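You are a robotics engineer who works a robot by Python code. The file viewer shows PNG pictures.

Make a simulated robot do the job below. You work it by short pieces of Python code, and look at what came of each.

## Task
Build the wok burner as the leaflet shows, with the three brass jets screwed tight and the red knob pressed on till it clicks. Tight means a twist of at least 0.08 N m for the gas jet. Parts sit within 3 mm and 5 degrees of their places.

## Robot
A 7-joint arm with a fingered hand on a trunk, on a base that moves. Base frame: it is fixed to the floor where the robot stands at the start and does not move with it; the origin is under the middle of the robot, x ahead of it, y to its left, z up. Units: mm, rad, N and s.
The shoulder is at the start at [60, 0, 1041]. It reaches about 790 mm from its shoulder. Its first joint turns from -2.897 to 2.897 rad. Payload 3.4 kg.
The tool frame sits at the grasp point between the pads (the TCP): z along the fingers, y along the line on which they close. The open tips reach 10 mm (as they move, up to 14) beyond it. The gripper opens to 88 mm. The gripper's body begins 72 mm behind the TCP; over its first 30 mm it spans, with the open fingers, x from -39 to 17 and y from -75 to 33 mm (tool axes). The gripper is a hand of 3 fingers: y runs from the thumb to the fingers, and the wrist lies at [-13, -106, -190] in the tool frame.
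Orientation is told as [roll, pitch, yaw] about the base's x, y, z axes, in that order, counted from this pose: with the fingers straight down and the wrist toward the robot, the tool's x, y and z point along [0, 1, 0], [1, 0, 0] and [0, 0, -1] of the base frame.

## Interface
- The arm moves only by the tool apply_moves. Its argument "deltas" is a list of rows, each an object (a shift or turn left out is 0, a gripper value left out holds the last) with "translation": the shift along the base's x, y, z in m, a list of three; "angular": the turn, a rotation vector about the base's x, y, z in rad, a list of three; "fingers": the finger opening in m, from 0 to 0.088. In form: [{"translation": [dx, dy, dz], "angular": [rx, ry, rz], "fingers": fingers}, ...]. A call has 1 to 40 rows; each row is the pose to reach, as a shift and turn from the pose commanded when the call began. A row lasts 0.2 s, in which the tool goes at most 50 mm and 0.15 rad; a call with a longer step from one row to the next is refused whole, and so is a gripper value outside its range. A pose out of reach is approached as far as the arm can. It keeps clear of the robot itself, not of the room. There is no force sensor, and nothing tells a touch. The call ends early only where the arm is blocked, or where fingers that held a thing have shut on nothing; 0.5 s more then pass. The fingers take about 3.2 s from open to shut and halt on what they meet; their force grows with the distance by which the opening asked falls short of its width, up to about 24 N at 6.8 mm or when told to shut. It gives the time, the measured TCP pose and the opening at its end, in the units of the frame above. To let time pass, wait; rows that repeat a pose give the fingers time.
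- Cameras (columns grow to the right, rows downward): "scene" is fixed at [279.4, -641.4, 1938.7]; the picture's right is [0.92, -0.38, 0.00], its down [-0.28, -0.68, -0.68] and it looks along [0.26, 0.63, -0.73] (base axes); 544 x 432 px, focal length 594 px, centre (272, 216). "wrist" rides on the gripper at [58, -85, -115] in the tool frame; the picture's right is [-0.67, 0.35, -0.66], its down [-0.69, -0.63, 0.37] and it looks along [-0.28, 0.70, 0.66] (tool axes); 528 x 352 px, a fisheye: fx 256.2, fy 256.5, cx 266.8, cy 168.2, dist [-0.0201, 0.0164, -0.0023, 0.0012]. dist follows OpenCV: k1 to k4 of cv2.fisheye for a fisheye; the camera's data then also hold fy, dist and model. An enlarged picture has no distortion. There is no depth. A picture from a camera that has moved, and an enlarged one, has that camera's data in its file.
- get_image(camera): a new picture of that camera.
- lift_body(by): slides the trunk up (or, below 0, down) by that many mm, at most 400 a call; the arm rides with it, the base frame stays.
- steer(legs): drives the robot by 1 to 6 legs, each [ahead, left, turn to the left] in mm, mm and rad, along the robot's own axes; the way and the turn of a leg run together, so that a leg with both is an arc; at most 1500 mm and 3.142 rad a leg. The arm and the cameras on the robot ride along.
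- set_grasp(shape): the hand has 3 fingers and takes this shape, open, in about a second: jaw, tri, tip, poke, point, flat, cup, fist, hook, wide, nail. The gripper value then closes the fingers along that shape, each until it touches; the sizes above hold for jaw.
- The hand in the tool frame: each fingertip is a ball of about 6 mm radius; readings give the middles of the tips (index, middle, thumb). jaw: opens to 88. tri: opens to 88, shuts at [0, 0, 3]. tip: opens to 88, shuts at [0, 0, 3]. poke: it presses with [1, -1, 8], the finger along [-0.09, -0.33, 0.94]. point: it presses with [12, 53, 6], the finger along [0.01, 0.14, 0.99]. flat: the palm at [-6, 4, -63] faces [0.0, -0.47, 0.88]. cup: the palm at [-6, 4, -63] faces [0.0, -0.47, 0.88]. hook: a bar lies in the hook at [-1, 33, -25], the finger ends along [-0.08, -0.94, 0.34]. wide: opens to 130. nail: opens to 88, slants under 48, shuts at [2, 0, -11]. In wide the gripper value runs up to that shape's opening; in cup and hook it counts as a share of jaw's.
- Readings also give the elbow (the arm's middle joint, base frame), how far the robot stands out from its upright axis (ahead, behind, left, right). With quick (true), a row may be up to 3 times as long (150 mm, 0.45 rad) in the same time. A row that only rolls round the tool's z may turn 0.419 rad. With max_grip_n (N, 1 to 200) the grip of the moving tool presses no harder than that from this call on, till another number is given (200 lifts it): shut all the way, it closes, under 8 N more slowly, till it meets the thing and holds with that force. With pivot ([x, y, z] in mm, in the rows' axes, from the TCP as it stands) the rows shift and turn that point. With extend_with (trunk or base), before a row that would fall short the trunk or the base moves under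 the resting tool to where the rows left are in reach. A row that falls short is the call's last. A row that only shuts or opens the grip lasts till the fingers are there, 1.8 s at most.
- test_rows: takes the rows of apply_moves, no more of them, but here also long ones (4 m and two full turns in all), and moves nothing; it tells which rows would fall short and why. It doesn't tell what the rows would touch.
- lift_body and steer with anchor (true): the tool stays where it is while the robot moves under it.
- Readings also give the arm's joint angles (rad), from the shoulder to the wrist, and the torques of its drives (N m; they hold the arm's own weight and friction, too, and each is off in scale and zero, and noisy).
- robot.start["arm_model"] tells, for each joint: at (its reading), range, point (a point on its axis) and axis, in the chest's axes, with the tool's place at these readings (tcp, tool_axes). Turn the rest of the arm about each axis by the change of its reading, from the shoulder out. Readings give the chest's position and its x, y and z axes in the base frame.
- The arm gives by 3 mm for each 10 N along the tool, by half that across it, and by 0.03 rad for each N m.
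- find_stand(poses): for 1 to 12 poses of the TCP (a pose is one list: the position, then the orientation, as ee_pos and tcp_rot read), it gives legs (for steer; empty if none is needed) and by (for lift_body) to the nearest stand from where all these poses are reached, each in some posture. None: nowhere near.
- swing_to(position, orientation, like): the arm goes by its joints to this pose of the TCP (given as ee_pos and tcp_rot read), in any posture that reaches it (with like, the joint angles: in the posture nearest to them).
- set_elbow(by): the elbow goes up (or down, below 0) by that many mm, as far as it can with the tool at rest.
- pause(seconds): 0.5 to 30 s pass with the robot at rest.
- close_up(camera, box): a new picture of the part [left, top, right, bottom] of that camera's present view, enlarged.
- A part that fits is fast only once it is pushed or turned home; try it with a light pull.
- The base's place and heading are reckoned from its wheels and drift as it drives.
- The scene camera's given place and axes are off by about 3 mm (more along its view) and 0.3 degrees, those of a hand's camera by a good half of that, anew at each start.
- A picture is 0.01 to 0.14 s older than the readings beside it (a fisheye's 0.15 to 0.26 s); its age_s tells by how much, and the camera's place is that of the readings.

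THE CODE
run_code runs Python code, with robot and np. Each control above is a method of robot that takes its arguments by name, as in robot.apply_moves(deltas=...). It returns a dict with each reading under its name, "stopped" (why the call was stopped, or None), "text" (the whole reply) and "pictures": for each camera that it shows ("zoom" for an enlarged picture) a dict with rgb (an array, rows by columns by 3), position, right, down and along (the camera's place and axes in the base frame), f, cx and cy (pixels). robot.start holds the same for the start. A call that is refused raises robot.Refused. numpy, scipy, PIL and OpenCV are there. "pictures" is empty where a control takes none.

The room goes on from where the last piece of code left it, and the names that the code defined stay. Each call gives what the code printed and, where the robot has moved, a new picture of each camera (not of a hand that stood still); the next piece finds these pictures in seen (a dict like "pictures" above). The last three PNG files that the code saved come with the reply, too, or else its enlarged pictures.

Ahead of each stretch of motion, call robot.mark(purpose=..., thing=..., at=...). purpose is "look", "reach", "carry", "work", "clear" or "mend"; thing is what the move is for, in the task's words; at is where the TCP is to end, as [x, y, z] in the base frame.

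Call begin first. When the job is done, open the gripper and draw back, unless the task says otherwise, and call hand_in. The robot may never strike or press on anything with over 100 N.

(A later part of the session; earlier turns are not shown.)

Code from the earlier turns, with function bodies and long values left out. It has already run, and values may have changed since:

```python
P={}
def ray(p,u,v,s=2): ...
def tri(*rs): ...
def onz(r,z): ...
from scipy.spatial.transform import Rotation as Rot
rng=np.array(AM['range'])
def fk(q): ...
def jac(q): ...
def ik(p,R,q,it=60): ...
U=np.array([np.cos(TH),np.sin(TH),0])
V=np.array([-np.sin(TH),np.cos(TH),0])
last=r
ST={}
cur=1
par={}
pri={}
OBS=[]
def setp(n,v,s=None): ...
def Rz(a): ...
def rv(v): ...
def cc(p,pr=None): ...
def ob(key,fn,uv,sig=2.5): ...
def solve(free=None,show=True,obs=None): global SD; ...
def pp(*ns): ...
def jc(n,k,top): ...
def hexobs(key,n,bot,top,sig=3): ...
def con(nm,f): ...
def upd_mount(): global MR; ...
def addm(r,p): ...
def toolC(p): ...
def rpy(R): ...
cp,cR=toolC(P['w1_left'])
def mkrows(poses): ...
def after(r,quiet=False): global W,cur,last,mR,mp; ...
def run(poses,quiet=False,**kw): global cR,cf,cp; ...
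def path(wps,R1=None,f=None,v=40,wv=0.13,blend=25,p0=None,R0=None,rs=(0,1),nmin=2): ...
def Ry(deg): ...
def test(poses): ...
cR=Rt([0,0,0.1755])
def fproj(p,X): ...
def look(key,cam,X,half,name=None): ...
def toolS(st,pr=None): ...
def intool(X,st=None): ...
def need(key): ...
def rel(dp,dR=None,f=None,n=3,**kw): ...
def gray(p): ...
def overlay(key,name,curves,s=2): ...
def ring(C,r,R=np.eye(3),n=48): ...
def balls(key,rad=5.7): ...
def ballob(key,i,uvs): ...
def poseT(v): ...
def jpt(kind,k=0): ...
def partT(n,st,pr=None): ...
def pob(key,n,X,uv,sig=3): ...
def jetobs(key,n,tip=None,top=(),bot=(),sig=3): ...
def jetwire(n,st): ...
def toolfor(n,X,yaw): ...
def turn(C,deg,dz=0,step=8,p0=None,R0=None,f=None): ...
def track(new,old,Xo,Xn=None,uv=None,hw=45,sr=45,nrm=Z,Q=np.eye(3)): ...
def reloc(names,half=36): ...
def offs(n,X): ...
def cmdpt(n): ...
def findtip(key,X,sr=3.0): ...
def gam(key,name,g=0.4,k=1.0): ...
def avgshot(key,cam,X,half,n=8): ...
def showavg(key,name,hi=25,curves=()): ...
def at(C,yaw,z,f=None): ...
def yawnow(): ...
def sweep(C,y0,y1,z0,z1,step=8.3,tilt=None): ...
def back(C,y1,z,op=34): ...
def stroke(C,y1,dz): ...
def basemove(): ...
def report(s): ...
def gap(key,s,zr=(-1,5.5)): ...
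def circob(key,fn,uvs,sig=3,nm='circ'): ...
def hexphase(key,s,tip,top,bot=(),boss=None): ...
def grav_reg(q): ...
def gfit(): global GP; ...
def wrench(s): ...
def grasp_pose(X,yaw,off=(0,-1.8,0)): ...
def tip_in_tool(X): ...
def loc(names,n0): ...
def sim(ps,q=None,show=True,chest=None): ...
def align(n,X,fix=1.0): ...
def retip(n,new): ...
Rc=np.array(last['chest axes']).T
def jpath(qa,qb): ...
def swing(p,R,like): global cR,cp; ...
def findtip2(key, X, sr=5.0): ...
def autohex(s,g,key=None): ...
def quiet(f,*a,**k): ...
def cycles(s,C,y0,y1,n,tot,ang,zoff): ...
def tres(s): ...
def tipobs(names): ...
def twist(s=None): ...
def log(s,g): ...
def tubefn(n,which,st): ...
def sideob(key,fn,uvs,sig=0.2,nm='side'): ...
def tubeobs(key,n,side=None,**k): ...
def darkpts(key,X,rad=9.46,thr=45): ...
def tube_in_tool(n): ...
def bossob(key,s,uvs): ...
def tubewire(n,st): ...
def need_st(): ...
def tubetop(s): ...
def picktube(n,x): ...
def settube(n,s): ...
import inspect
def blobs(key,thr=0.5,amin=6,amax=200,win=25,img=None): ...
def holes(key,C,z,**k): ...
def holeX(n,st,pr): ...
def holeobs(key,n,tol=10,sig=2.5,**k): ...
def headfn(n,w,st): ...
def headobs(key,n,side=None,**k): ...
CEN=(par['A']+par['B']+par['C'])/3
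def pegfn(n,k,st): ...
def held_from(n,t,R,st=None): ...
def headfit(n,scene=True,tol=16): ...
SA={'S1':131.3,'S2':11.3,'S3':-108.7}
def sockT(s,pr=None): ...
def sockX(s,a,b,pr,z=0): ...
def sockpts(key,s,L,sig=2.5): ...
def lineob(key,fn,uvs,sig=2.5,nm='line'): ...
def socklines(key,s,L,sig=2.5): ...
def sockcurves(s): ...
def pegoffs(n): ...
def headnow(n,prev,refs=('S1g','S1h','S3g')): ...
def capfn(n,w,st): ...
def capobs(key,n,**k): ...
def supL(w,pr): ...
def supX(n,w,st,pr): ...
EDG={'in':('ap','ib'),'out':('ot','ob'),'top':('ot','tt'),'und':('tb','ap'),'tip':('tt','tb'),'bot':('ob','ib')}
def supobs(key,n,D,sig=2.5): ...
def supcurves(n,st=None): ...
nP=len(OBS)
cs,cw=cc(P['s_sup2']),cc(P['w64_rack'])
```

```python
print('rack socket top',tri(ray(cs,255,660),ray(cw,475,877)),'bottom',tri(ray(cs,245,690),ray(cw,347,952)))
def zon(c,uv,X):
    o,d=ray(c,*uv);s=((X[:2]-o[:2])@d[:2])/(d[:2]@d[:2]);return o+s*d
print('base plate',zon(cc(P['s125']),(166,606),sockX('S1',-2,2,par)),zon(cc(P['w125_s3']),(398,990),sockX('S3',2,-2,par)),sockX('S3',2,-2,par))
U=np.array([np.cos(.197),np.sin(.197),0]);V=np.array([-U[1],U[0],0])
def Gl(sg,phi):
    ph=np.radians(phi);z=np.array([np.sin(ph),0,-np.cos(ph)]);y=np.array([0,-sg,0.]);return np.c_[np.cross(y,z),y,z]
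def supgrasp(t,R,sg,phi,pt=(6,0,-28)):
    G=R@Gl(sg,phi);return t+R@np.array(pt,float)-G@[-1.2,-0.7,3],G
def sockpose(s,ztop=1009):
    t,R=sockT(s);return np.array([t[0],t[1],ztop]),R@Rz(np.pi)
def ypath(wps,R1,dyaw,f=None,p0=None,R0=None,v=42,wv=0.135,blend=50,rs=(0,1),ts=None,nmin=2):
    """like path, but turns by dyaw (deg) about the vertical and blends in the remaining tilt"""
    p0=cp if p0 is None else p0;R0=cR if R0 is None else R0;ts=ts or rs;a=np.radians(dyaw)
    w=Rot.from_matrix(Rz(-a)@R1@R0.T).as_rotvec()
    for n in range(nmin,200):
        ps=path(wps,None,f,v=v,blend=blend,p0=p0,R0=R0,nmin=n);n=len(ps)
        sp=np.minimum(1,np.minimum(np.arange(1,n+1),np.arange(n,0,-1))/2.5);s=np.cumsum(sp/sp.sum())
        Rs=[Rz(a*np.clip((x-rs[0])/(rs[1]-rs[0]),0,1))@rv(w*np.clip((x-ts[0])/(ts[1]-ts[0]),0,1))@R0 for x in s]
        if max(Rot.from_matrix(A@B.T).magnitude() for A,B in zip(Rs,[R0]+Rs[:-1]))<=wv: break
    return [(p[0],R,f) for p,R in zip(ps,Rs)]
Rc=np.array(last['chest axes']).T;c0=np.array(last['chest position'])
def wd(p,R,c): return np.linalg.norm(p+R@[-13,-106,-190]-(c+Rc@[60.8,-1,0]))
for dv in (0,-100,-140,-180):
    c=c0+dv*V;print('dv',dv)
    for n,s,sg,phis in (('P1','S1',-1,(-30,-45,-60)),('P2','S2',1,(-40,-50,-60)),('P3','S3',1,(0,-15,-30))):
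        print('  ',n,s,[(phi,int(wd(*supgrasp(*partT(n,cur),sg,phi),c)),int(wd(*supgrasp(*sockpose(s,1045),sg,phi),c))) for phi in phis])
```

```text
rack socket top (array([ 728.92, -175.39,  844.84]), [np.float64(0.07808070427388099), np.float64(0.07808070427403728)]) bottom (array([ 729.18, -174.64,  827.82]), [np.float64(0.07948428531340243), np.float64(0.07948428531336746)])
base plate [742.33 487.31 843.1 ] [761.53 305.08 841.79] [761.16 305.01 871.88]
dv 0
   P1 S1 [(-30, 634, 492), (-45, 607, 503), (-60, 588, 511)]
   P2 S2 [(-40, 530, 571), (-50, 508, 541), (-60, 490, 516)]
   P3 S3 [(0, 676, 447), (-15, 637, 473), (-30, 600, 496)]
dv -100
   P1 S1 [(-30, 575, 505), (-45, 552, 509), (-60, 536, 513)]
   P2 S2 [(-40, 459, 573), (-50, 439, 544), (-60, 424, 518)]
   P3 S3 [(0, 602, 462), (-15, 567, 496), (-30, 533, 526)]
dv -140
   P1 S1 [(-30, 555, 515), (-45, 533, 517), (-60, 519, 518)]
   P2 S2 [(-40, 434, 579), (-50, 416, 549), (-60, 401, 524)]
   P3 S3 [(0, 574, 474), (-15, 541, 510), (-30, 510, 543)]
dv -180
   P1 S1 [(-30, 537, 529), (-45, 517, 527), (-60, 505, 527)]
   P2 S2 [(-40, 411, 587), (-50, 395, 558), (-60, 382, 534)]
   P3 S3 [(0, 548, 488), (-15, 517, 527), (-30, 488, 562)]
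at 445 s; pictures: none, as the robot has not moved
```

```python
par['supd'][6]=167.1;pri['supd'][0][6]=167.1;pri['supd'][1][6]=0.7
cS=cc(P['s_base']);print({k:P['s_base'][k] for k in('f','cx','cy')},P['s_base']['rgb'].shape)
Sf=robot.get_image(camera='scene')['pictures']['scene'];Sf['st']=cur;Sf['cam']='scene';P['s_full']=Sf;cS=cc(Sf)
LB=onz(ray(cS,2*352,2*225),819.6);RB=onz(ray(cS,2*479.5,2*345.5),819.6);e=(RB-LB)/np.linalg.norm(RB-LB)
o,d=ray(cS,2*414.5,2*122);LT=o+d*((LB-o)@e)/(d@e);print(LB,RB,LT)
leaf=np.array([LB+a*(RB-LB)+b*(LT-LB) for a in np.linspace(0,1,43) for b in np.linspace(0,1,30)])
def suppts(t,R):
    o=['ot','tt','tb','ap','ib','ob','ot'];L=[]
    for s in '+-':
        for a,b in zip(o,o[1:]):
            A,B=supL(a+s,par),supL(b+s,par);L+=list(np.linspace(A,B,int(np.linalg.norm(A-B)/4)+2))
    return t+np.array(L)@R.T
def disc(C,r): return np.vstack([np.array(ring(np.array(C,float),x))[::2] for x in np.arange(r,0,-10)])
burn=np.vstack([disc([*CEN[:2],924],66),disc([*CEN[:2],918],69),disc([*CEN[:2],901],69),disc([*CEN[:2],957],24),disc([*CEN[:2],842],135)]+[np.array(sockcurves(s)[1]) for s in SA]+[par['SP'][None]])
# hand spheres in the tool frame
HS=np.array([[58,-85,-115,28],[-13,-106,-190,58],[-13,-70,-142,48],[-13,-48,-112,42],[-10,-15,-92,28],[-10,12,-76,26],[0,-25,-58,17],[5,30,-40,11],[-14,32,-40,11]],float)
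def armsph(p,R,q,c):
    _,_,PP,_=fk(q);PP=c+PP@Rc.T
    S=[np.r_[p+R@h[:3],h[3]] for h in HS]+[np.r_[PP[3]+a*(PP[5]-PP[3]),48] for a in np.linspace(0,1,8)]
    return np.array(S)
from scipy.spatial import cKDTree
def check(ps,q,c,obst,held=None,show=True):
    T={k:cKDTree(v) for k,v in obst.items()}
    for p,R,f in ps:
        q2,e=ik(Rc.T@(p-c),Rc.T@R,q);dq=abs(q2-q).max();q=q2;S=armsph(p,R,q,c);out={}
        for k,t in T.items():
            d=t.query(S[:,:3])[0]-S[:,3];out[k]=(int(d.min()),int(d.argmin()))
            if held is not None:
                dh=t.query(p+held@R.T)[0].min()
                if dh<d.min(): out[k]=(int(dh),'part')
        if show: print(p.round(0),q.round(2),'e%.3f dq%.2f wd%d'%(e,dq,wd(p,R,c)),{k:v for k,v in out.items() if v[0]<50})
    return q
c1=c0-130*V;q=np.array(last['joint angles'])
obst={'leaf':leaf,'burn':burn,**{n:suppts(*partT(n,cur)) for n in('P1','P2','P3')}}
pA=cp+[0,0,45]-130*V
g,G=supgrasp(*partT('P1',cur),-1,-50);pre=g-60*G[:,2]
ps=ypath([[740,120,1030],pre-40*G[:,2],pre],G,179,p0=pA,R0=cR,rs=(0,0.9))
q1=check(ps+path([g],G,p0=pre,R0=G),q,c1,obst)
print('carry')
held=(obst['P1']-g)@G;g2,G2=supgrasp(*sockpose('S1',1009+40),-1,-50)
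ps=ypath([g+[0,0,70],[660,150,1040],[650,440,1040],g2+[0,0,20],g2],G2,-150,p0=g,R0=G,rs=(0.08,0.9))
ob2={k:v for k,v in obst.items() if k!='P1'}
q2=check(ps+path([g2-[0,0,40]],G2,p0=g2,R0=G2),q1,c1,ob2,held)
```

```text
{'f': 3560.7, 'cx': 104.0, 'cy': 486.0} (432, 544, 3)
[856.07 207.37 819.6 ] [ 941.89 -205.06  819.6 ] [1008.    238.98 1077.53]
[837. 293. 998.] [-0.09  0.5   0.04  1.38 -0.05  0.63  0.06] e0.000 dq0.11 wd484 {}
[ 830.  281. 1000.] [ 0.05  0.47  0.14  1.42  0.07  0.63 -0.16] e0.000 dq0.22 wd478 {}
[ 822.  266. 1003.] [ 0.21  0.47  0.26  1.44  0.2   0.67 -0.42] e0.000 dq0.26 wd475 {}
[ 814.  251. 1005.] [ 0.34  0.48  0.35  1.43  0.31  0.76 -0.64] e0.000 dq0.22 wd477 {}
[ 805.  237. 1008.] [ 0.43  0.51  0.41  1.39  0.37  0.88 -0.82] e0.000 dq0.18 wd483 {}
[ 797.  222. 1011.] [ 0.5   0.55  0.44  1.33  0.4   1.01 -0.95] e0.000 dq0.14 wd492 {}
[ 789.  207. 1014.] [ 0.54  0.61  0.47  1.25  0.41  1.16 -1.05] e0.000 dq0.15 wd504 {}
[ 780.  192. 1016.] [ 0.56  0.68  0.48  1.15  0.39  1.31 -1.14] e0.000 dq0.15 wd517 {}
[ 772.  177. 1019.] [ 0.56  0.75  0.49  1.03  0.36  1.47 -1.21] e0.000 dq0.16 wd531 {}
[ 764.  163. 1022.] [ 0.55  0.83  0.49  0.9   0.33  1.64 -1.27] e0.000 dq0.17 wd545 {}
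[ 756.  148. 1025.] [ 0.52  0.92  0.49  0.73  0.28  1.81 -1.33] e0.000 dq0.18 wd558 {}
[ 750.  132. 1027.] [ 0.53  1.08  0.76  0.51  0.02  2.01 -1.32] e0.002 dq0.27 wd571 {}
[ 745.  116. 1028.] [ 0.56  0.99  0.63  0.64  0.11  2.01 -1.47] e0.069 dq0.15 wd583 {}
[ 741.   99. 1030.] [ 0.6   0.92  0.63  0.74  0.07  2.01 -1.59] e0.143 dq0.12 wd593 {}
[ 738.   82. 1031.] [ 0.59  0.85  0.53  0.81  0.07  2.01 -1.75] e0.223 dq0.16 wd602 {}
[ 736.   65. 1031.] [ 0.47  0.77  0.26  0.9   0.12  2.01 -1.96] e0.277 dq0.27 wd609 {}
[ 735.   48. 1031.] [ 0.45  0.76  0.26  0.95 -0.03  2.01 -2.09] e0.289 dq0.15 wd613 {}
[ 734.   31. 1031.] [ 0.26  0.72 -0.04  0.97 -0.04  2.01 -2.33] e0.316 dq0.30 wd613 {}
[ 733.   14. 1032.] [ 0.06  0.74 -0.34  0.95 -0.07  2.01 -2.57] e0.339 dq0.30 wd610 {}
[ 732.   -4. 1032.] [ 0.01  0.81 -0.45  0.96 -0.14  2.01 -2.76] e0.272 dq0.19 wd604 {}
[ 731.  -21. 1032.] [-0.1   0.95 -0.76  0.94 -0.04  2.01 -3.  ] e0.176 dq0.31 wd594 {}
[ 730.  -38. 1033.] [ 0.01  0.92 -0.52  0.9  -0.28  2.01 -3.  ] e0.117 dq0.24 wd581 {}
[ 729.  -55. 1033.] [ 0.14  0.88 -0.23  0.9  -0.55  2.01 -3.  ] e0.062 dq0.29 wd564 {}
[ 728.  -72. 1033.] [ 0.3   0.85  0.1   0.94 -0.84  2.01 -3.  ] e0.014 dq0.33 wd545 {}
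[ 727.  -89. 1032.] [ 0.4   0.78  0.24  1.1  -0.99  1.92 -3.  ] e0.000 dq0.16 wd523 {}
[ 727. -106. 1028.] [ 0.47  0.75  0.31  1.18 -1.07  1.86 -3.  ] e0.000 dq0.08 wd513 {}
[ 729. -121. 1021.] [ 0.54  0.78  0.38  1.17 -1.13  1.85 -3.  ] e0.000 dq0.07 wd515 {}
[ 731. -132. 1013.] [ 0.57  0.81  0.4   1.15 -1.16  1.84 -3.  ] e0.000 dq0.03 wd517 {}
[ 732. -137. 1008.] [ 0.58  0.83  0.42  1.14 -1.17  1.84 -3.  ] e0.001 dq0.02 wd518 {}
[ 736. -160.  989.] [ 0.67  0.92  0.52  1.09 -1.28  1.84 -3.  ] e0.000 dq0.11 wd524 {'P1': (39, 8)}
[ 741. -182.  970.] [ 0.83  1.08  0.83  1.03 -1.57  1.93 -3.  ] e0.004 dq0.30 wd532 {'P1': (21, 8), 'P2': (38, 6)}
carry
[ 741. -182.  983.] [ 0.84  1.06  0.84  1.05 -1.57  1.94 -3.  ] e0.017 dq0.03 wd533 {'P2': (47, 6)}
[ 741. -182. 1009.] [ 0.9   1.04  0.97  1.09 -1.65  2.01 -3.  ] e0.046 dq0.13 wd536 {}
[ 736. -164. 1034.] [ 0.82  0.94  0.84  1.08 -1.49  2.01 -3.  ] e0.047 dq0.15 wd538 {}
[ 729. -132. 1040.] [ 0.56  0.89  0.42  0.95 -1.15  2.01 -3.  ] e0.030 dq0.42 wd549 {}
[ 721. -100. 1040.] [ 0.28  0.89 -0.07  0.89 -0.77  2.01 -3.  ] e0.039 dq0.49 wd558 {}
[ 713.  -68. 1040.] [ 0.04  0.92 -0.51  0.92 -0.41  2.01 -3.  ] e0.073 dq0.44 wd566 {}
[ 705.  -36. 1040.] [-0.16  0.97 -0.85  1.01 -0.13  2.01 -3.  ] e0.128 dq0.34 wd572 {}
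[ 698.   -4. 1040.] [-0.31  1.02 -1.09  1.13  0.07  2.01 -3.  ] e0.199 dq0.24 wd576 {}
[ 690.   28. 1040.] [-0.47  0.83 -1.09  1.13  0.1   2.01 -2.74] e0.449 dq0.26 wd577 {}
[ 682.   60. 1040.] [ 0.04  0.62 -0.21  1.25 -0.09  2.01 -2.22] e0.343 dq0.88 wd576 {}
[ 674.   92. 1040.] [ 0.38  0.62  0.27  1.26 -0.02  2.01 -1.86] e0.326 dq0.48 wd572 {}
[ 667.  124. 1040.] [ 0.54  0.66  0.51  1.24  0.11  2.01 -1.59] e0.312 dq0.27 wd565 {}
[ 662.  156. 1040.] [ 0.86  0.91  1.15  1.12 -0.06  2.01 -1.14] e0.321 dq0.64 wd557 {}
[ 659.  189. 1040.] [ 0.74  1.02  1.15  1.07 -0.03  2.01 -0.95] e0.125 dq0.19 wd549 {}
[ 658.  222. 1040.] [ 0.62  1.09  1.13  0.97 -0.    2.01 -0.82] e0.007 dq0.13 wd539 {}
[ 656.  255. 1040.] [ 0.64  1.06  1.14  1.06  0.06  1.85 -0.73] e0.000 dq0.16 wd527 {}
[ 655.  288. 1040.] [ 0.68  1.01  1.16  1.18  0.11  1.67 -0.66] e0.000 dq0.18 wd513 {}
[ 654.  321. 1040.] [ 0.71  0.97  1.17  1.3   0.16  1.48 -0.59] e0.000 dq0.19 wd497 {}
[ 653.  354. 1040.] [ 0.73  0.91  1.19  1.41  0.21  1.29 -0.53] e0.000 dq0.19 wd481 {'burn': (38, 'part')}
[ 652.  387. 1040.] [ 0.74  0.86  1.21  1.51  0.26  1.1  -0.46] e0.000 dq0.19 wd463 {'burn': (20, 'part')}
[ 655.  420. 1040.] [ 0.72  0.81  1.21  1.58  0.31  0.92 -0.39] e0.000 dq0.18 wd451 {'burn': (30, 'part')}
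[ 670.  449. 1041.] [ 0.66  0.79  1.19  1.59  0.33  0.76 -0.31] e0.000 dq0.15 wd450 {}
[ 695.  470. 1042.] [ 0.56  0.79  1.12  1.52  0.32  0.68 -0.23] e0.000 dq0.10 wd463 {}
[ 723.  488. 1042.] [ 0.41  0.86  1.03  1.32  0.27  0.75 -0.18] e0.000 dq0.20 wd494 {'burn': (30, 'part')}
[ 744.  502. 1037.] [ 0.3   0.94  0.97  1.15  0.23  0.8  -0.16] e0.000 dq0.17 wd517 {'burn': (24, 'part')}
[ 745.  503. 1024.] [ 0.3   0.97  0.97  1.16  0.23  0.78 -0.18] e0.001 dq0.02 wd516 {'burn': (14, 'part')}
[ 745.  503. 1004.] [ 0.3   1.    0.97  1.18  0.23  0.74 -0.21] e0.000 dq0.03 wd513 {'burn': (10, 'part')}
[745. 503. 984.] [ 0.31  1.03  0.97  1.2   0.23  0.71 -0.25] e0.000 dq0.04 wd510 {'burn': (2, 'part')}
at 445 s; pictures: none, as the robot has not moved
```

```python
rng_full=rng.copy()
def family(p,R,c,q0s,n=70,step=0.06):
    """self-motion curve without limits on j5, j7"""
    global rng
    rng=rng_full.copy();rng[[0,2,4,6]]=[-9,9];rng[5]=[-3,3]
    try:
        pl,Rl=Rc.T@(p-c),Rc.T@R;q,e=ik(pl,Rl,np.array(q0s,float),it=200)
        if e>2e-3: return None
        out=[q]
        for sg in(1,-1):
            qq=q.copy();pv=None;L=[]
            for i in range(n):
                nv=np.linalg.svd(jac(qq)[0])[2][-1]
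                nv=nv*np.sign(nv[2])*sg if pv is None else nv*np.sign(nv@pv)
                pv=nv;qq,e=ik(pl,Rl,qq+step*nv);L.append(qq)
            out=out+L if sg==1 else L[::-1]+out
        return np.array(out)
    finally: rng=rng_full.copy()
wrap=lambda a:(a+np.pi)%(2*np.pi)-np.pi
def margin(q): return np.minimum(q-rng_full[:,0],rng_full[:,1]-q).min(-1)
for dv,dz,phi in ((-130,0,-50),(-130,0,-35),(-130,0,-75),(-200,0,-20),(-200,60,-20),(-280,60,0),(-130,60,-35),(-380,60,20)):
    c=c0+dv*V+[0,0,dz];g,G=supgrasp(*partT('P1',cur),-1,phi)
    F=family(g,G,c,[0.4,0.9,0,1.0,-1.0,1.9,-3.0],n=48,step=0.08)
    print(dv,dz,phi,int(wd(g,G,c)))
    if F is not None:
        for q in F[::12]: print('    ',wrap(q).round(2),'elbow',(c+Rc@fk(q)[2][3]).round(0))
```

```text
-130 0 -50 532
     [ 0.06  1.92 -2.41  1.02  1.3   1.8   2.31] elbow [554. 126. 975.]
     [-0.12  1.62 -1.81  1.02  0.72  1.55  2.47] elbow [ 558.  164. 1035.]
     [-0.1   1.28 -1.24  1.02  0.1   1.43  2.73] elbow [ 551.  158. 1105.]
     [ 0.11  1.02 -0.62  1.02 -0.49  1.48  3.  ] elbow [ 537.  116. 1153.]
     [ 0.46  0.94  0.06  1.02 -1.    1.65 -3.09] elbow [ 521.   58. 1167.]
     [ 0.79  1.06  0.74  1.02 -1.5   1.9  -3.01] elbow [ 508.    1. 1146.]
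     [ 0.97  1.34  1.35  1.02 -2.1   2.17 -3.08] elbow [ 503.  -38. 1092.]
     [ 0.96  1.65  1.85  1.02 -2.79  2.33  2.94] elbow [ 507.  -40. 1029.]
     [0.82 1.89 2.33 1.02 2.79 2.33 2.62] elbow [518. -12. 981.]
-130 0 -35 552
     [ 0.22  1.78 -2.49  0.81  1.49  1.97  2.2 ] elbow [ 559.   89. 1012.]
     [ 0.05  1.55 -1.86  0.81  0.88  1.75  2.3 ] elbow [ 562.  119. 1056.]
     [ 0.06  1.26 -1.23  0.81  0.26  1.62  2.5 ] elbow [ 553.  117. 1109.]
     [ 0.25  1.05 -0.57  0.81 -0.33  1.62  2.73] elbow [ 537.   85. 1146.]
     [ 0.54  0.99  0.13  0.81 -0.88  1.75  2.91] elbow [ 522.   41. 1155.]
     [ 0.8   1.11  0.82  0.81 -1.43  1.95  3.  ] elbow [ 511.   -3. 1135.]
     [ 0.92  1.36  1.45  0.81 -2.05  2.17  2.96] elbow [ 510.  -29. 1091.]
     [ 0.88  1.61  2.    0.81 -2.75  2.32  2.75] elbow [ 518.  -26. 1044.]
     [0.73 1.79 2.53 0.81 2.82 2.33 2.48] elbow [ 531.   -1. 1010.]
-130 0 -75 518
     [-0.12  2.06 -2.23  1.14  0.98  1.54  2.68] elbow [537. 164. 937.]
     [-0.24  1.82 -1.81  1.14  0.56  1.38  2.84] elbow [545. 192. 983.]
     [-0.23  1.45 -1.29  1.14 -0.07  1.31 -3.14] elbow [ 551.  193. 1061.]
     [-0.03  1.15 -0.72  1.14 -0.67  1.42 -2.85] elbow [ 547.  149. 1123.]
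     [ 0.32  1.02 -0.08  1.14 -1.19  1.65 -2.68] elbow [ 536.   83. 1148.]
     [ 0.69  1.1   0.59  1.14 -1.69  1.93 -2.64] elbow [ 522.   15. 1132.]
     [ 0.93  1.37  1.16  1.14 -2.29  2.2  -2.78] elbow [ 509.  -34. 1078.]
     [ 0.99  1.69  1.62  1.14 -2.98  2.34 -3.09] elbow [ 502.  -44. 1011.]
     [0.9  1.99 2.08 1.14 2.6  2.29 2.85] elbow [503. -20. 950.]
-200 0 -20 544
     [ 0.12  1.75 -2.43  0.9   1.49  2.18  2.04] elbow [ 575.   44. 1018.]
     [-0.05  1.48 -1.81  0.9   0.9   1.92  2.15] elbow [ 573.   77. 1072.]
     [-0.02  1.16 -1.18  0.9   0.32  1.77  2.39] elbow [ 558.   69. 1133.]
     [ 0.2   0.94 -0.5   0.9  -0.22  1.75  2.64] elbow [ 540.   29. 1171.]
     [ 0.54  0.9   0.22  0.9  -0.7   1.85  2.85] elbow [ 525.  -22. 1177.]
     [ 0.83  1.05  0.92  0.9  -1.2   2.05  3.  ] elbow [ 517.  -70. 1152.]
     [ 0.94  1.34  1.55  0.9  -1.8   2.31  3.02] elbow [ 520.  -99. 1099.]
     [ 0.87  1.61  2.07  0.9  -2.5   2.51  2.83] elbow [ 532.  -93. 1046.]
     [0.72 1.78 2.53 0.9  3.05 2.56 2.5 ] elbow [ 546.  -66. 1013.]
-200 60 -20 536
     [ 0.06  1.88 -2.34  0.98  1.51  2.09  2.1 ] elbow [ 570.   57. 1045.]
     [-0.09  1.57 -1.73  0.98  0.93  1.82  2.21] elbow [ 573.   88. 1106.]
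     [-0.04  1.23 -1.12  0.98  0.35  1.65  2.45] elbow [ 564.   76. 1174.]
     [ 0.2   1.   -0.47  0.98 -0.2   1.63  2.71] elbow [ 548.   30. 1216.]
     [ 0.55  0.96  0.22  0.99 -0.7   1.73  2.94] elbow [ 532.  -27. 1222.]
     [ 0.85  1.13  0.91  0.98 -1.21  1.95  3.09] elbow [ 521.  -81. 1193.]
     [ 0.98  1.44  1.52  0.99 -1.8   2.23  3.11] elbow [ 518. -110. 1132.]
     [ 0.91  1.74  2.04  0.98 -2.49  2.45  2.92] elbow [ 525. -100. 1072.]
     [0.74 1.93 2.51 0.98 3.08 2.51 2.58] elbow [ 537.  -68. 1034.]
-280 60 0 531
     [-0.    1.84 -2.29  1.03  1.57  2.35  1.95] elbow [ 586.   -7. 1053.]
     [-0.15  1.51 -1.68  1.03  1.01  2.06  2.06] elbow [ 586.   24. 1120.]
     [-0.08  1.15 -1.07  1.03  0.47  1.84  2.3 ] elbow [ 573.    5. 1192.]
     [ 0.21  0.93 -0.39  1.03 -0.02  1.78  2.58] elbow [ 556.  -47. 1231.]
     [ 0.58  0.92  0.32  1.03 -0.47  1.84  2.84] elbow [ 541. -107. 1233.]
     [ 0.88  1.12  1.01  1.03 -0.95  2.02  3.06] elbow [ 532. -163. 1197.]
     [ 0.98  1.47  1.63  1.03 -1.49  2.31 -3.1 ] elbow [ 534. -189. 1128.]
     [ 0.87  1.79  2.17  1.03 -2.14  2.58  3.08] elbow [ 545. -170. 1064.]
     [ 0.68  1.95  2.62  1.03 -2.86  2.71  2.73] elbow [ 558. -135. 1031.]
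-130 60 -35 547
     [ 0.18  1.91 -2.42  0.87  1.51  1.9   2.27] elbow [ 554.   98. 1039.]
     [ 0.02  1.65 -1.79  0.87  0.91  1.66  2.36] elbow [ 562.  128. 1088.]
     [ 0.04  1.34 -1.18  0.87  0.29  1.52  2.57] elbow [ 558.  122. 1147.]
     [ 0.24  1.12 -0.55  0.87 -0.32  1.52  2.82] elbow [ 545.   86. 1187.]
     [ 0.54  1.07  0.13  0.87 -0.87  1.65  3.01] elbow [ 529.   37. 1197.]
     [ 0.82  1.2   0.81  0.87 -1.43  1.87  3.11] elbow [ 515.  -10. 1174.]
     [ 0.95  1.46  1.42  0.87 -2.05  2.11  3.06] elbow [ 508.  -37. 1125.]
     [ 0.92  1.73  1.97  0.87 -2.74  2.27  2.85] elbow [ 512.  -31. 1072.]
     [0.76 1.93 2.51 0.87 2.85 2.28 2.57] elbow [ 522.   -2. 1035.]
-380 60 20 518
     [-0.15  1.85 -2.18  1.14  1.61  2.59  1.86] elbow [ 600.  -70. 1048.]
     [-0.28  1.46 -1.6   1.14  1.08  2.26  1.97] elbow [ 596.  -43. 1129.]
     [-0.16  1.07 -0.98  1.14  0.61  2.    2.24] elbow [ 583.  -74. 1208.]
     [ 0.18  0.86 -0.29  1.14  0.19  1.88  2.53] elbow [ 568. -137. 1245.]
     [ 0.6   0.88  0.43  1.15 -0.2   1.88  2.81] elbow [ 556. -203. 1241.]
     [ 0.91  1.14  1.1   1.15 -0.64  2.01  3.11] elbow [ 550. -264. 1196.]
     [ 0.98  1.54  1.71  1.15 -1.12  2.28 -2.9 ] elbow [ 554. -288. 1112.]
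     [ 0.81  1.91  2.3   1.15 -1.65  2.61 -2.8 ] elbow [ 568. -254. 1036.]
     [ 0.57  2.06  2.77  1.14 -2.23  2.82 -3.  ] elbow [ 579. -207. 1006.]
at 445 s; pictures: none, as the robot has not moved
```

```python
c1=c0-170*V;q=np.array(last['joint angles'])
PH={'P1':-33,'P2':-58,'P3':-14}
pA=cp+[-50,-10,60]-170*V
def short(ps,k=2): return ps
g,G=supgrasp(*partT('P1',cur),-1,PH['P1']);pre=g-45*G[:,2]
ps=ypath([pre-55*G[:,2],pre],G,-180.5,p0=pA,R0=cR,rs=(0,0.9))
q1=check(ps+path([g],G,p0=pre,R0=G),q,c1,obst)
print('carry')
held=(obst['P1']-g)@G;g2,G2=supgrasp(*sockpose('S1',1009+40),-1,PH['P1'])
ps=ypath([g+[0,0,45],[660,0,1045],[665,400,1050],g2+[0,0,20],g2],G2,210,p0=g,R0=G,rs=(0.05,0.9))
ob2={k:v for k,v in obst.items() if k!='P1'}
q2=check(ps+path([g2-[0,0,40]],G2,p0=g2,R0=G2),q1,c1,ob2,held)
print('to P2');ob2['S1']=suppts(*sockpose('S1'))
p0=g2-[0,0,40];g,G=supgrasp(*partT('P2',cur),1,PH['P2']);pre=g-50*G[:,2]
ps=ypath([p0-80*G2[:,2],pre-70*G[:,2],pre],G,-30,p0=p0,R0=G2,rs=(0.1,0.85))
q3=check(ps+path([g],G,p0=pre,R0=G),q2,c1,ob2)
print('carry');del ob2['P2']
held=(obst['P2']-g)@G;g2,G2=supgrasp(*sockpose('S2',1009+40),1,PH['P2'])
ps=ypath([g+[0,0,55],[810,220,1040],[925,330,1040],g2+[0,0,25],g2],G2,90,p0=g,R0=G,rs=(0.1,0.85))
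q4=check(ps+path([g2-[0,0,40]],G2,p0=g2,R0=G2),q3,c1,ob2,held)
print('to P3');ob2['S2']=suppts(*sockpose('S2'))
p0=g2-[0,0,40];g,G=supgrasp(*partT('P3',cur),1,PH['P3']);pre=g-50*G[:,2]
ps=ypath([p0-70*G2[:,2]+[0,0,30],pre-50*G[:,2],pre],G,-90,p0=p0,R0=G2,rs=(0.1,0.85))
q5=check(ps+path([g],G,p0=pre,R0=G),q4,c1,ob2)
print('carry');del ob2['P3']
held=(obst['P3']-g)@G;g2,G2=supgrasp(*sockpose('S3',1009+40),1,PH['P3'])
ps=ypath([g+[0,0,55],g2+[0,0,25],g2],G2,-30,p0=g,R0=G,rs=(0.1,0.85))
q6=check(ps+path([g2-[0,0,40]],G2,p0=g2,R0=G2),q5,c1,ob2,held)
```

```text
37, 'part')}
[ 721.  472. 1046.] [-2.74 -1.05 -1.68  1.29 -0.75  0.83  0.42] e0.000 dq0.14 wd497 {'burn': (30, 'part')}
[ 735.  491. 1043.] [-2.85 -1.09 -1.71  1.14 -0.76  0.86  0.38] e0.000 dq0.15 wd517 {'burn': (28, 'part')}
[ 745.  503. 1034.] [-2.86 -1.3  -1.46  1.11 -1.14  0.95  0.51] e0.073 dq0.38 wd529 {'burn': (21, 'part')}
[ 745.  503. 1024.] [-2.86 -1.32 -1.47  1.12 -1.15  0.94  0.51] e0.060 dq0.02 wd526 {'burn': (14, 'part')}
[ 745.  503. 1004.] [-2.86 -1.29 -1.57  1.16 -1.05  0.87  0.47] e0.017 dq0.10 wd521 {'burn': (10, 'part')}
[745. 503. 984.] [-2.86 -1.34 -1.57  1.17 -1.09  0.85  0.47] e0.010 dq0.05 wd517 {'burn': (2, 'part')}
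to P2
[750. 497. 997.] [-2.86 -1.31 -1.57  1.14 -1.05  0.88  0.44] e0.009 dq0.05 wd521 {'S1': (36, 8)}
[ 761.  484. 1023.] [-2.86 -1.26 -1.57  1.07 -0.97  0.94  0.37] e0.010 dq0.08 wd530 {}
[ 772.  455. 1045.] [-2.83 -1.21 -1.56  1.04 -0.96  1.01  0.35] e0.000 dq0.07 wd530 {}
[ 775.  417. 1049.] [-2.71 -1.12 -1.57  1.18 -1.01  1.01  0.4 ] e0.000 dq0.14 wd513 {}
[ 776.  378. 1048.] [-2.59 -1.04 -1.58  1.31 -1.05  1.    0.43] e0.000 dq0.14 wd494 {}
[ 778.  339. 1046.] [-2.47 -0.96 -1.58  1.43 -1.1   1.    0.46] e0.000 dq0.12 wd477 {}
[ 779.  300. 1045.] [-2.36 -0.89 -1.57  1.53 -1.14  0.99  0.48] e0.000 dq0.11 wd460 {}
[ 780.  261. 1043.] [-2.26 -0.82 -1.56  1.62 -1.19  0.99  0.49] e0.000 dq0.10 wd444 {}
[ 781.  223. 1042.] [-2.16 -0.75 -1.56  1.7  -1.24  0.99  0.5 ] e0.000 dq0.10 wd429 {}
[ 783.  184. 1040.] [-2.07 -0.69 -1.55  1.77 -1.3   0.98  0.52] e0.000 dq0.09 wd415 {}
[ 784.  145. 1039.] [-1.98 -0.63 -1.55  1.84 -1.37  0.97  0.53] e0.000 dq0.08 wd402 {}
[ 785.  106. 1037.] [-1.91 -0.57 -1.57  1.9  -1.46  0.95  0.55] e0.000 dq0.08 wd390 {}
[ 786.   67. 1036.] [-1.86 -0.52 -1.61  1.95 -1.55  0.94  0.59] e0.000 dq0.10 wd380 {}
[ 788.   28. 1034.] [-1.84 -0.48 -1.67  1.99 -1.67  0.94  0.63] e0.000 dq0.11 wd371 {}
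[ 789.  -10. 1033.] [-1.85 -0.46 -1.76  2.02 -1.8   0.95  0.68] e0.000 dq0.13 wd365 {}
[ 791.  -49. 1029.] [-1.83 -0.47 -1.84  2.03 -1.91  0.94  0.71] e0.000 dq0.11 wd363 {}
[ 795.  -86. 1018.] [-1.78 -0.51 -1.89  2.01 -2.    0.87  0.71] e0.000 dq0.09 wd365 {}
[ 800. -112. 1002.] [-1.78 -0.57 -1.95  1.99 -2.09  0.84  0.73] e0.000 dq0.09 wd370 {}
[ 802. -125.  994.] [-1.78 -0.61 -1.98  1.97 -2.14  0.83  0.74] e0.000 dq0.05 wd374 {}
[ 807. -146.  981.] [-1.78 -0.66 -2.03  1.94 -2.21  0.81  0.75] e0.000 dq0.07 wd380 {'P2': (32, 7), 'P3': (38, 7)}
[ 811. -167.  968.] [-1.78 -0.72 -2.07  1.9  -2.27  0.78  0.75] e0.000 dq0.07 wd389 {'P2': (18, 7), 'P3': (26, 7)}
carry
[ 811. -167.  984.] [-1.77 -0.68 -2.05  1.9  -2.21  0.75  0.71] e0.000 dq0.06 wd391 {'P3': (34, 7)}
[ 811. -158. 1014.] [-1.75 -0.59 -2.    1.88 -2.08  0.73  0.64] e0.000 dq0.13 wd393 {}
[ 811. -119. 1025.] [-1.74 -0.53 -1.94  1.94 -2.03  0.73  0.64] e0.000 dq0.07 wd382 {}
[ 811.  -79. 1026.] [-1.7  -0.47 -1.87  2.01 -2.06  0.66  0.67] e0.000 dq0.08 wd365 {'P3': (47, 'part')}
[ 811.  -38. 1028.] [-1.67 -0.43 -1.79  2.07 -2.09  0.59  0.7 ] e0.000 dq0.08 wd352 {}
[ 810.    3. 1030.] [-1.64 -0.41 -1.71  2.12 -2.12  0.53  0.72] e0.000 dq0.08 wd342 {}
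[ 810.   43. 1032.] [-1.63 -0.4  -1.65  2.14 -2.16  0.48  0.72] e0.000 dq0.06 wd337 {}
[ 810.   84. 1034.] [-1.65 -0.41 -1.61  2.15 -2.19  0.43  0.72] e0.000 dq0.05 wd334 {}
[ 810.  125. 1036.] [-1.71 -0.43 -1.59  2.15 -2.21  0.39  0.7 ] e0.000 dq0.05 wd335 {}
[ 810.  165. 1038.] [-1.79 -0.45 -1.61  2.13 -2.23  0.34  0.67] e0.000 dq0.08 wd340 {}
[ 815.  205. 1039.] [-1.92 -0.47 -1.68  2.07 -2.24  0.28  0.63] e0.000 dq0.14 wd353 {}
[ 834.  241. 1040.] [-2.13 -0.51 -1.85  1.94 -2.22  0.18  0.54] e0.000 dq0.21 wd380 {'leaf': (47, 'part')}
[ 863.  270. 1040.] [-2.39 -0.54 -2.11  1.76 -2.16  0.01  0.45] e0.000 dq0.26 wd418 {}
[ 892.  298. 1040.] [-2.69 -0.58 -2.44  1.54 -2.17 -0.21  0.47] e0.001 dq0.33 wd458 {}
[ 914.  332. 1041.] [-2.85 -0.7  -2.56  1.3  -2.34 -0.36  0.61] e0.000 dq0.24 wd496 {}
[ 921.  372. 1042.] [-2.86 -0.73 -2.57  1.28 -2.21 -0.44  0.45] e0.097 dq0.16 wd520 {'burn': (47, 'part')}
[ 917.  412. 1044.] [-2.86 -0.7  -2.57  1.35 -2.04 -0.43  0.29] e0.206 dq0.17 wd531 {'burn': (33, 'part')}
[ 914.  443. 1038.] [-2.86 -0.69 -2.57  1.4  -1.91 -0.44  0.16] e0.290 dq0.13 wd539 {'burn': (27, 'part')}
[ 914.  445. 1022.] [-2.86 -0.72 -2.57  1.41 -1.86 -0.44  0.09] e0.292 dq0.07 wd536 {'burn': (14, 'part')}
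[ 914.  445. 1002.] [-2.86 -0.76 -2.57  1.42 -1.8  -0.43 -0.  ] e0.290 dq0.09 wd533 {'burn': (10, 'part')}
[914. 445. 982.] [-2.86 -0.8  -2.57  1.43 -1.74 -0.42 -0.09] e0.288 dq0.09 wd531 {'burn': (2, 'part')}
to P3
[904. 443. 993.] [-2.86 -0.75 -2.57  1.45 -1.75 -0.42 -0.06] e0.274 dq0.05 wd522 {'S2': (28, 7)}
[ 884.  438. 1017.] [-2.86 -0.66 -2.57  1.51 -1.77 -0.42  0.02] e0.246 dq0.09 wd506 {}
[ 863.  420. 1042.] [-2.86 -0.54 -2.57  1.57 -1.85 -0.37  0.21] e0.198 dq0.19 wd485 {}
[ 857.  383. 1050.] [-2.86 -0.47 -2.57  1.59 -2.1  -0.28  0.58] e0.132 dq0.37 wd471 {}
[ 859.  344. 1051.] [-2.86 -0.44 -2.57  1.58 -2.57 -0.22  1.15] e0.067 dq0.57 wd462 {}
[ 860.  305. 1053.] [-2.86 -0.42 -2.57  1.6  -2.86 -0.19  1.54] e0.070 dq0.39 wd457 {}
[ 861.  266. 1054.] [-2.86 -0.4  -2.57  1.66 -2.86 -0.1   1.64] e0.218 dq0.10 wd454 {}
[ 863.  227. 1055.] [-2.86 -0.38 -2.57  1.73 -2.86 -0.02  1.74] e0.369 dq0.10 wd453 {}
[ 864.  188. 1056.] [-2.3  -0.56 -1.99  1.56 -0.85  0.52 -0.46] e0.000 dq2.20 wd455 {}
[ 865.  149. 1058.] [-2.24 -0.56 -2.    1.53 -0.81  0.57 -0.43] e0.000 dq0.05 wd460 {}
[ 867.  110. 1059.] [-2.2  -0.56 -2.02  1.5  -0.77  0.63 -0.39] e0.000 dq0.05 wd466 {}
[ 868.   71. 1060.] [-2.17 -0.57 -2.05  1.44 -0.74  0.68 -0.36] e0.000 dq0.05 wd475 {}
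[ 869.   32. 1061.] [-2.14 -0.6  -2.08  1.38 -0.71  0.73 -0.33] e0.000 dq0.07 wd485 {}
[ 871.   -7. 1063.] [-2.13 -0.63 -2.11  1.3  -0.69  0.79 -0.3 ] e0.000 dq0.08 wd497 {}
[ 872.  -45. 1064.] [-2.12 -0.68 -2.15  1.2  -0.67  0.85 -0.26] e0.000 dq0.10 wd511 {}
[ 873.  -84. 1065.] [-2.11 -0.74 -2.17  1.09 -0.66  0.9  -0.29] e0.000 dq0.11 wd525 {}
[ 875. -122. 1058.] [-2.09 -0.81 -2.17  0.99 -0.65  0.92 -0.39] e0.000 dq0.10 wd536 {}
[ 877. -138. 1033.] [-2.07 -0.85 -2.18  1.   -0.66  0.87 -0.41] e0.000 dq0.05 wd534 {}
[ 877. -142. 1018.] [-2.06 -0.87 -2.19  1.03 -0.67  0.84 -0.41] e0.000 dq0.04 wd531 {}
[ 878. -148.  994.] [-2.05 -0.9  -2.2   1.06 -0.68  0.78 -0.41] e0.000 dq0.05 wd528 {'P3': (43, 8)}
[ 880. -154.  969.] [-2.05 -0.94 -2.22  1.08 -0.69  0.73 -0.41] e0.000 dq0.05 wd525 {'P3': (24, 8)}
carry
[ 880. -154.  986.] [-2.05 -0.92 -2.21  1.05 -0.68  0.77 -0.42] e0.000 dq0.04 wd529 {}
[ 878. -145. 1016.] [-2.06 -0.88 -2.19  1.02 -0.67  0.84 -0.42] e0.000 dq0.06 wd532 {}
[ 870. -107. 1027.] [-2.07 -0.76 -2.21  1.18 -0.68  0.79 -0.25] e0.000 dq0.17 wd514 {}
[ 862.  -67. 1029.] [-2.11 -0.64 -2.25  1.31 -0.7   0.75 -0.06] e0.000 dq0.19 wd495 {}
[ 853.  -27. 1031.] [-2.19 -0.55 -2.29  1.41 -0.74  0.74  0.12] e0.000 dq0.18 wd480 {}
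[ 845.   13. 1033.] [-2.28 -0.48 -2.33  1.48 -0.78  0.75  0.31] e0.000 dq0.18 wd469 {}
[ 837.   53. 1035.] [-2.39 -0.43 -2.36  1.52 -0.83  0.8   0.48] e0.000 dq0.18 wd463 {}
[ 829.   93. 1037.] [-2.51 -0.41 -2.38  1.52 -0.89  0.88  0.64] e0.000 dq0.16 wd461 {}
[ 820.  133. 1039.] [-2.63 -0.42 -2.39  1.5  -0.94  0.98  0.79] e0.000 dq0.15 wd465 {}
[ 812.  173. 1041.] [-2.76 -0.45 -2.4   1.46 -0.98  1.09  0.92] e0.000 dq0.13 wd473 {}
[ 804.  213. 1043.] [-2.86 -0.52 -2.37  1.38 -1.05  1.23  1.04] e0.000 dq0.14 wd485 {}
[ 796.  253. 1045.] [-2.86 -0.7  -2.1   1.27 -1.28  1.46  1.17] e0.000 dq0.27 wd501 {}
[ 787.  293. 1046.] [-2.86 -1.03 -1.64  1.19 -1.73  1.78  1.24] e0.025 dq0.46 wd516 {'burn': (32, 'part')}
[ 781.  324. 1040.] [-2.86 -1.04 -1.61  1.19 -1.73  1.8   1.34] e0.139 dq0.10 wd526 {'burn': (27, 'part')}
[ 781.  325. 1024.] [-2.86 -1.06 -1.64  1.21 -1.73  1.79  1.37] e0.157 dq0.03 wd521 {'burn': (14, 'part')}
[ 781.  325. 1004.] [-2.86 -1.08 -1.67  1.24 -1.73  1.76  1.4 ] e0.157 dq0.03 wd515 {'burn': (10, 'part')}
[781. 325. 984.] [-2.86 -1.1  -1.71  1.27 -1.73  1.74  1.43] e0.146 dq0.04 wd510 {'burn': (2, 'part')}
at 445 s; pictures: none, as the robot has not moved
```

```python
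g,G=supgrasp(*partT('P1',cur),-1,PH['P1']);pre=g-45*G[:,2]
ps=ypath([pre-55*G[:,2],pre],G,-180.5,p0=pA,R0=cR,rs=(0,0.9))
q1=check(ps+path([g],G,p0=pre,R0=G),q,c1,obst)
print('carry')
held=(obst['P1']-g)@G;g2,G2=supgrasp(*sockpose('S1',1009+40),-1,PH['P1'])
ps=ypath([g+[0,0,45],[660,0,1045],[665,400,1050],g2+[0,0,20],g2],G2,210,p0=g,R0=G,rs=(0.05,0.9))
ob2={k:v for k,v in obst.items() if k!='P1'}
q2=check(ps+path([g2-[0,0,40]],G2,p0=g2,R0=G2),q1,c1,ob2,held)
# how well does the plain model predict the real arm's posture?
for a,b in ((120,121),(124,125),(129,130),(132,133)):
    pa,Ra=ST[a]['cmd'];pb,Rb=ST[b]['cmd'];print(sim(path([pb],Rb,p0=pa,R0=Ra),np.array(ST[a]['joint angles']),False)[0],ST[b]['joint angles'])
```

```text
[ 797.  243. 1012.] [-0.22  0.3  -0.08  1.63 -0.13  0.6   0.25] e0.001 dq0.28 wd443 {}
[ 795.  231. 1014.] [-0.25  0.27 -0.12  1.66 -0.18  0.6   0.38] e0.000 dq0.13 wd438 {}
[ 792.  215. 1015.] [-0.29  0.25 -0.18  1.69 -0.24  0.61  0.54] e0.000 dq0.16 wd431 {}
[ 789.  200. 1017.] [-0.32  0.22 -0.23  1.72 -0.3   0.63  0.7 ] e0.000 dq0.16 wd426 {}
[ 786.  184. 1019.] [-0.35  0.2  -0.28  1.74 -0.37  0.65  0.86] e0.000 dq0.16 wd421 {}
[ 783.  169. 1021.] [-0.38  0.19 -0.32  1.77 -0.43  0.68  1.02] e0.000 dq0.15 wd417 {}
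[ 781.  153. 1022.] [-0.4   0.17 -0.35  1.78 -0.48  0.72  1.17] e0.000 dq0.15 wd413 {}
[ 778.  138. 1024.] [-0.42  0.16 -0.38  1.8  -0.53  0.75  1.31] e0.000 dq0.14 wd411 {}
[ 775.  122. 1026.] [-0.43  0.15 -0.4   1.8  -0.57  0.8   1.44] e0.000 dq0.14 wd409 {}
[ 772.  107. 1027.] [-0.44  0.15 -0.43  1.81 -0.6   0.84  1.57] e0.000 dq0.13 wd408 {}
[ 770.   91. 1029.] [-0.44  0.15 -0.45  1.81 -0.63  0.89  1.69] e0.000 dq0.12 wd409 {}
[ 767.   76. 1031.] [-0.45  0.16 -0.47  1.8  -0.65  0.94  1.8 ] e0.000 dq0.11 wd410 {}
[ 764.   60. 1033.] [-0.45  0.17 -0.49  1.79 -0.66  0.99  1.91] e0.000 dq0.11 wd413 {}
[ 761.   45. 1034.] [-0.44  0.19 -0.51  1.77 -0.66  1.04  2.01] e0.000 dq0.10 wd416 {}
[ 758.   29. 1036.] [-0.44  0.21 -0.53  1.75 -0.65  1.09  2.1 ] e0.000 dq0.09 wd421 {}
[ 756.   14. 1038.] [-0.43  0.24 -0.55  1.72 -0.64  1.15  2.18] e0.000 dq0.08 wd427 {}
[ 753.   -2. 1040.] [-0.42  0.28 -0.57  1.68 -0.62  1.2   2.26] e0.000 dq0.08 wd433 {}
[ 750.  -17. 1041.] [-0.4   0.32 -0.59  1.64 -0.6   1.25  2.33] e0.000 dq0.07 wd442 {}
[ 747.  -33. 1043.] [-0.37  0.36 -0.61  1.58 -0.57  1.31  2.4 ] e0.000 dq0.06 wd451 {}
[ 745.  -49. 1045.] [-0.34  0.42 -0.64  1.52 -0.53  1.36  2.45] e0.000 dq0.06 wd461 {}
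[ 742.  -64. 1046.] [-0.31  0.48 -0.66  1.46 -0.49  1.42  2.51] e0.000 dq0.07 wd473 {}
[ 739.  -80. 1048.] [-0.26  0.54 -0.68  1.38 -0.45  1.49  2.56] e0.000 dq0.08 wd485 {}
[ 736.  -95. 1049.] [-0.21  0.61 -0.69  1.29 -0.4   1.56  2.6 ] e0.000 dq0.09 wd498 {}
[ 734. -111. 1048.] [-0.15  0.69 -0.71  1.19 -0.35  1.63  2.65] e0.000 dq0.10 wd512 {}
[ 733. -126. 1045.] [-0.07  0.78 -0.72  1.06 -0.3   1.72  2.7 ] e0.000 dq0.12 wd527 {}
[ 733. -139. 1036.] [-0.02  0.84 -0.72  1.   -0.27  1.74  2.72] e0.000 dq0.06 wd534 {}
[ 734. -149. 1024.] [ 0.    0.86 -0.71  1.01 -0.27  1.71  2.72] e0.001 dq0.03 wd534 {}
[ 735. -155. 1013.] [ 0.02  0.88 -0.71  1.01 -0.26  1.69  2.73] e0.001 dq0.02 wd534 {}
[ 736. -159. 1008.] [ 0.03  0.9  -0.7   1.01 -0.26  1.68  2.73] e0.000 dq0.01 wd534 {}
[ 739. -171.  989.] [ 0.06  0.94 -0.7   0.99 -0.24  1.64  2.73] e0.000 dq0.04 wd535 {'P1': (41, 8)}
[ 741. -183.  970.] [ 0.09  0.98 -0.69  0.98 -0.23  1.6   2.74] e0.000 dq0.05 wd537 {'P1': (25, 8), 'P2': (42, 6)}
carry
[ 741. -183.  980.] [ 0.1   0.97 -0.69  0.96 -0.24  1.62  2.72] e0.000 dq0.02 wd538 {'P2': (48, 6)}
[ 741. -182.  999.] [ 0.1   0.95 -0.7   0.93 -0.24  1.66  2.7 ] e0.000 dq0.04 wd541 {}
[ 734. -166. 1014.] [-0.    0.83 -0.72  1.1  -0.3   1.59  2.68] e0.000 dq0.17 wd523 {}
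[ 724. -145. 1021.] [-0.14  0.68 -0.74  1.33 -0.38  1.46  2.67] e0.000 dq0.23 wd493 {}
[ 715. -124. 1025.] [-0.27  0.54 -0.76  1.52 -0.47  1.37  2.67] e0.000 dq0.19 wd462 {}
[ 705. -102. 1028.] [-0.39  0.41 -0.78  1.69 -0.58  1.29  2.69] e0.000 dq0.16 wd432 {}
[ 696.  -80. 1032.] [-0.5   0.26 -0.78  1.83 -0.69  1.25  2.71] e0.000 dq0.14 wd404 {}
[ 686.  -59. 1035.] [-0.6   0.11 -0.78  1.96 -0.81  1.24  2.74] e0.000 dq0.15 wd378 {}
[ 677.  -37. 1039.] [-0.67 -0.03 -0.74  2.07 -0.93  1.25  2.75] e0.000 dq0.15 wd353 {}
[ 669.  -14. 1042.] [-0.71 -0.16 -0.69  2.16 -1.01  1.26  2.75] e0.000 dq0.13 wd332 {}
[ 664.    9. 1044.] [-0.74 -0.26 -0.64  2.23 -1.07  1.26  2.72] e0.000 dq0.10 wd315 {}
[ 661.   33. 1045.] [-0.77 -0.33 -0.6   2.29 -1.1   1.24  2.69] e0.000 dq0.07 wd302 {}
[ 661.   57. 1046.] [-0.8  -0.38 -0.56  2.33 -1.13  1.21  2.64] e0.000 dq0.05 wd293 {}
[ 661.   81. 1046.] [-0.83 -0.42 -0.54  2.36 -1.15  1.16  2.59] e0.000 dq0.05 wd285 {}
[ 661.  105. 1046.] [-0.86 -0.46 -0.52  2.38 -1.17  1.11  2.53] e0.000 dq0.06 wd280 {}
[ 662.  128. 1047.] [-0.89 -0.48 -0.52  2.39 -1.18  1.05  2.46] e0.000 dq0.06 wd276 {}
[ 662.  152. 1047.] [-0.92 -0.49 -0.52  2.4  -1.19  0.98  2.39] e0.000 dq0.07 wd274 {}
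[ 662.  176. 1047.] [-0.96 -0.5  -0.54  2.4  -1.19  0.9   2.32] e0.000 dq0.08 wd274 {}
[ 663.  200. 1048.] [-1.   -0.5  -0.56  2.39 -1.19  0.82  2.23] e0.000 dq0.09 wd276 {}
[ 663.  224. 1048.] [-1.05 -0.49 -0.6   2.38 -1.17  0.73  2.13] e0.000 dq0.10 wd280 {}
[ 663.  248. 1048.] [-1.11 -0.47 -0.65  2.35 -1.14  0.64  2.02] e0.000 dq0.11 wd286 {}
[ 663.  272. 1048.] [-1.18 -0.44 -0.72  2.32 -1.08  0.56  1.88] e0.000 dq0.14 wd295 {}
[ 664.  296. 1049.] [-1.29 -0.42 -0.82  2.27 -1.    0.48  1.71] e0.000 dq0.17 wd306 {}
[ 664.  320. 1049.] [-1.45 -0.4  -0.97  2.21 -0.89  0.42  1.51] e0.000 dq0.20 wd320 {}
[ 664.  344. 1049.] [-1.67 -0.41 -1.16  2.14 -0.78  0.4   1.3 ] e0.000 dq0.22 wd336 {'burn': (43, 'part')}
[ 666.  368. 1049.] [-1.91 -0.47 -1.35  2.06 -0.72  0.41  1.11] e0.000 dq0.24 wd355 {'burn': (31, 'part')}
[ 671.  391. 1049.] [-2.14 -0.59 -1.5   1.95 -0.71  0.46  0.95] e0.001 dq0.22 wd379 {'burn': (31, 'part')}
[ 679.  414. 1049.] [-2.32 -0.73 -1.59  1.81 -0.73  0.55  0.8 ] e0.001 dq0.18 wd408 {'burn': (39, 'part')}
[ 692.  434. 1048.] [-2.47 -0.88 -1.62  1.64 -0.74  0.66  0.62] e0.001 dq0.17 wd441 {'burn': (48, 'part')}
[ 706.  453. 1047.] [-2.62 -1.02 -1.63  1.43 -0.73  0.79  0.44] e0.001 dq0.21 wd477 {'burn': (37, 'part')}
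[ 721.  472. 1046.] [-2.74 -1.05 -1.68  1.29 -0.75  0.83  0.42] e0.000 dq0.14 wd497 {'burn': (30, 'part')}
[ 735.  491. 1043.] [-2.85 -1.09 -1.71  1.14 -0.76  0.86  0.38] e0.000 dq0.15 wd517 {'burn': (28, 'part')}
[ 745.  503. 1034.] [-2.86 -1.3  -1.46  1.11 -1.14  0.95  0.51] e0.073 dq0.38 wd529 {'burn': (21, 'part')}
[ 745.  503. 1024.] [-2.86 -1.32 -1.47  1.12 -1.15  0.94  0.51] e0.060 dq0.02 wd526 {'burn': (14, 'part')}
[ 745.  503. 1004.] [-2.86 -1.29 -1.57  1.16 -1.05  0.87  0.47] e0.017 dq0.10 wd521 {'burn': (10, 'part')}
[745. 503. 984.] [-2.86 -1.34 -1.57  1.17 -1.09  0.85  0.47] e0.010 dq0.05 wd517 {'burn': (2, 'part')}
[ 0.94  0.48  0.21  1.76  0.47  0.35 -0.83] [0.819, 0.476, 0.072, 1.756, 0.62, 0.374, -0.93]
[-0.56  0.6  -0.5   1.44  0.02  0.53  0.3 ] [-0.344, 0.571, -0.197, 1.422, -0.271, 0.555, 0.482]
[-0.56  0.93 -0.11  1.12 -0.29  0.51  0.59] [-0.56, 0.932, -0.113, 1.094, -0.272, 0.532, 0.576]
[-0.12  0.53  0.03  1.42 -0.15  0.55  0.21] [-0.159, 0.531, -0.028, 1.428, -0.093, 0.539, 0.166]
at 445 s; pictures: none, as the robot has not moved
```

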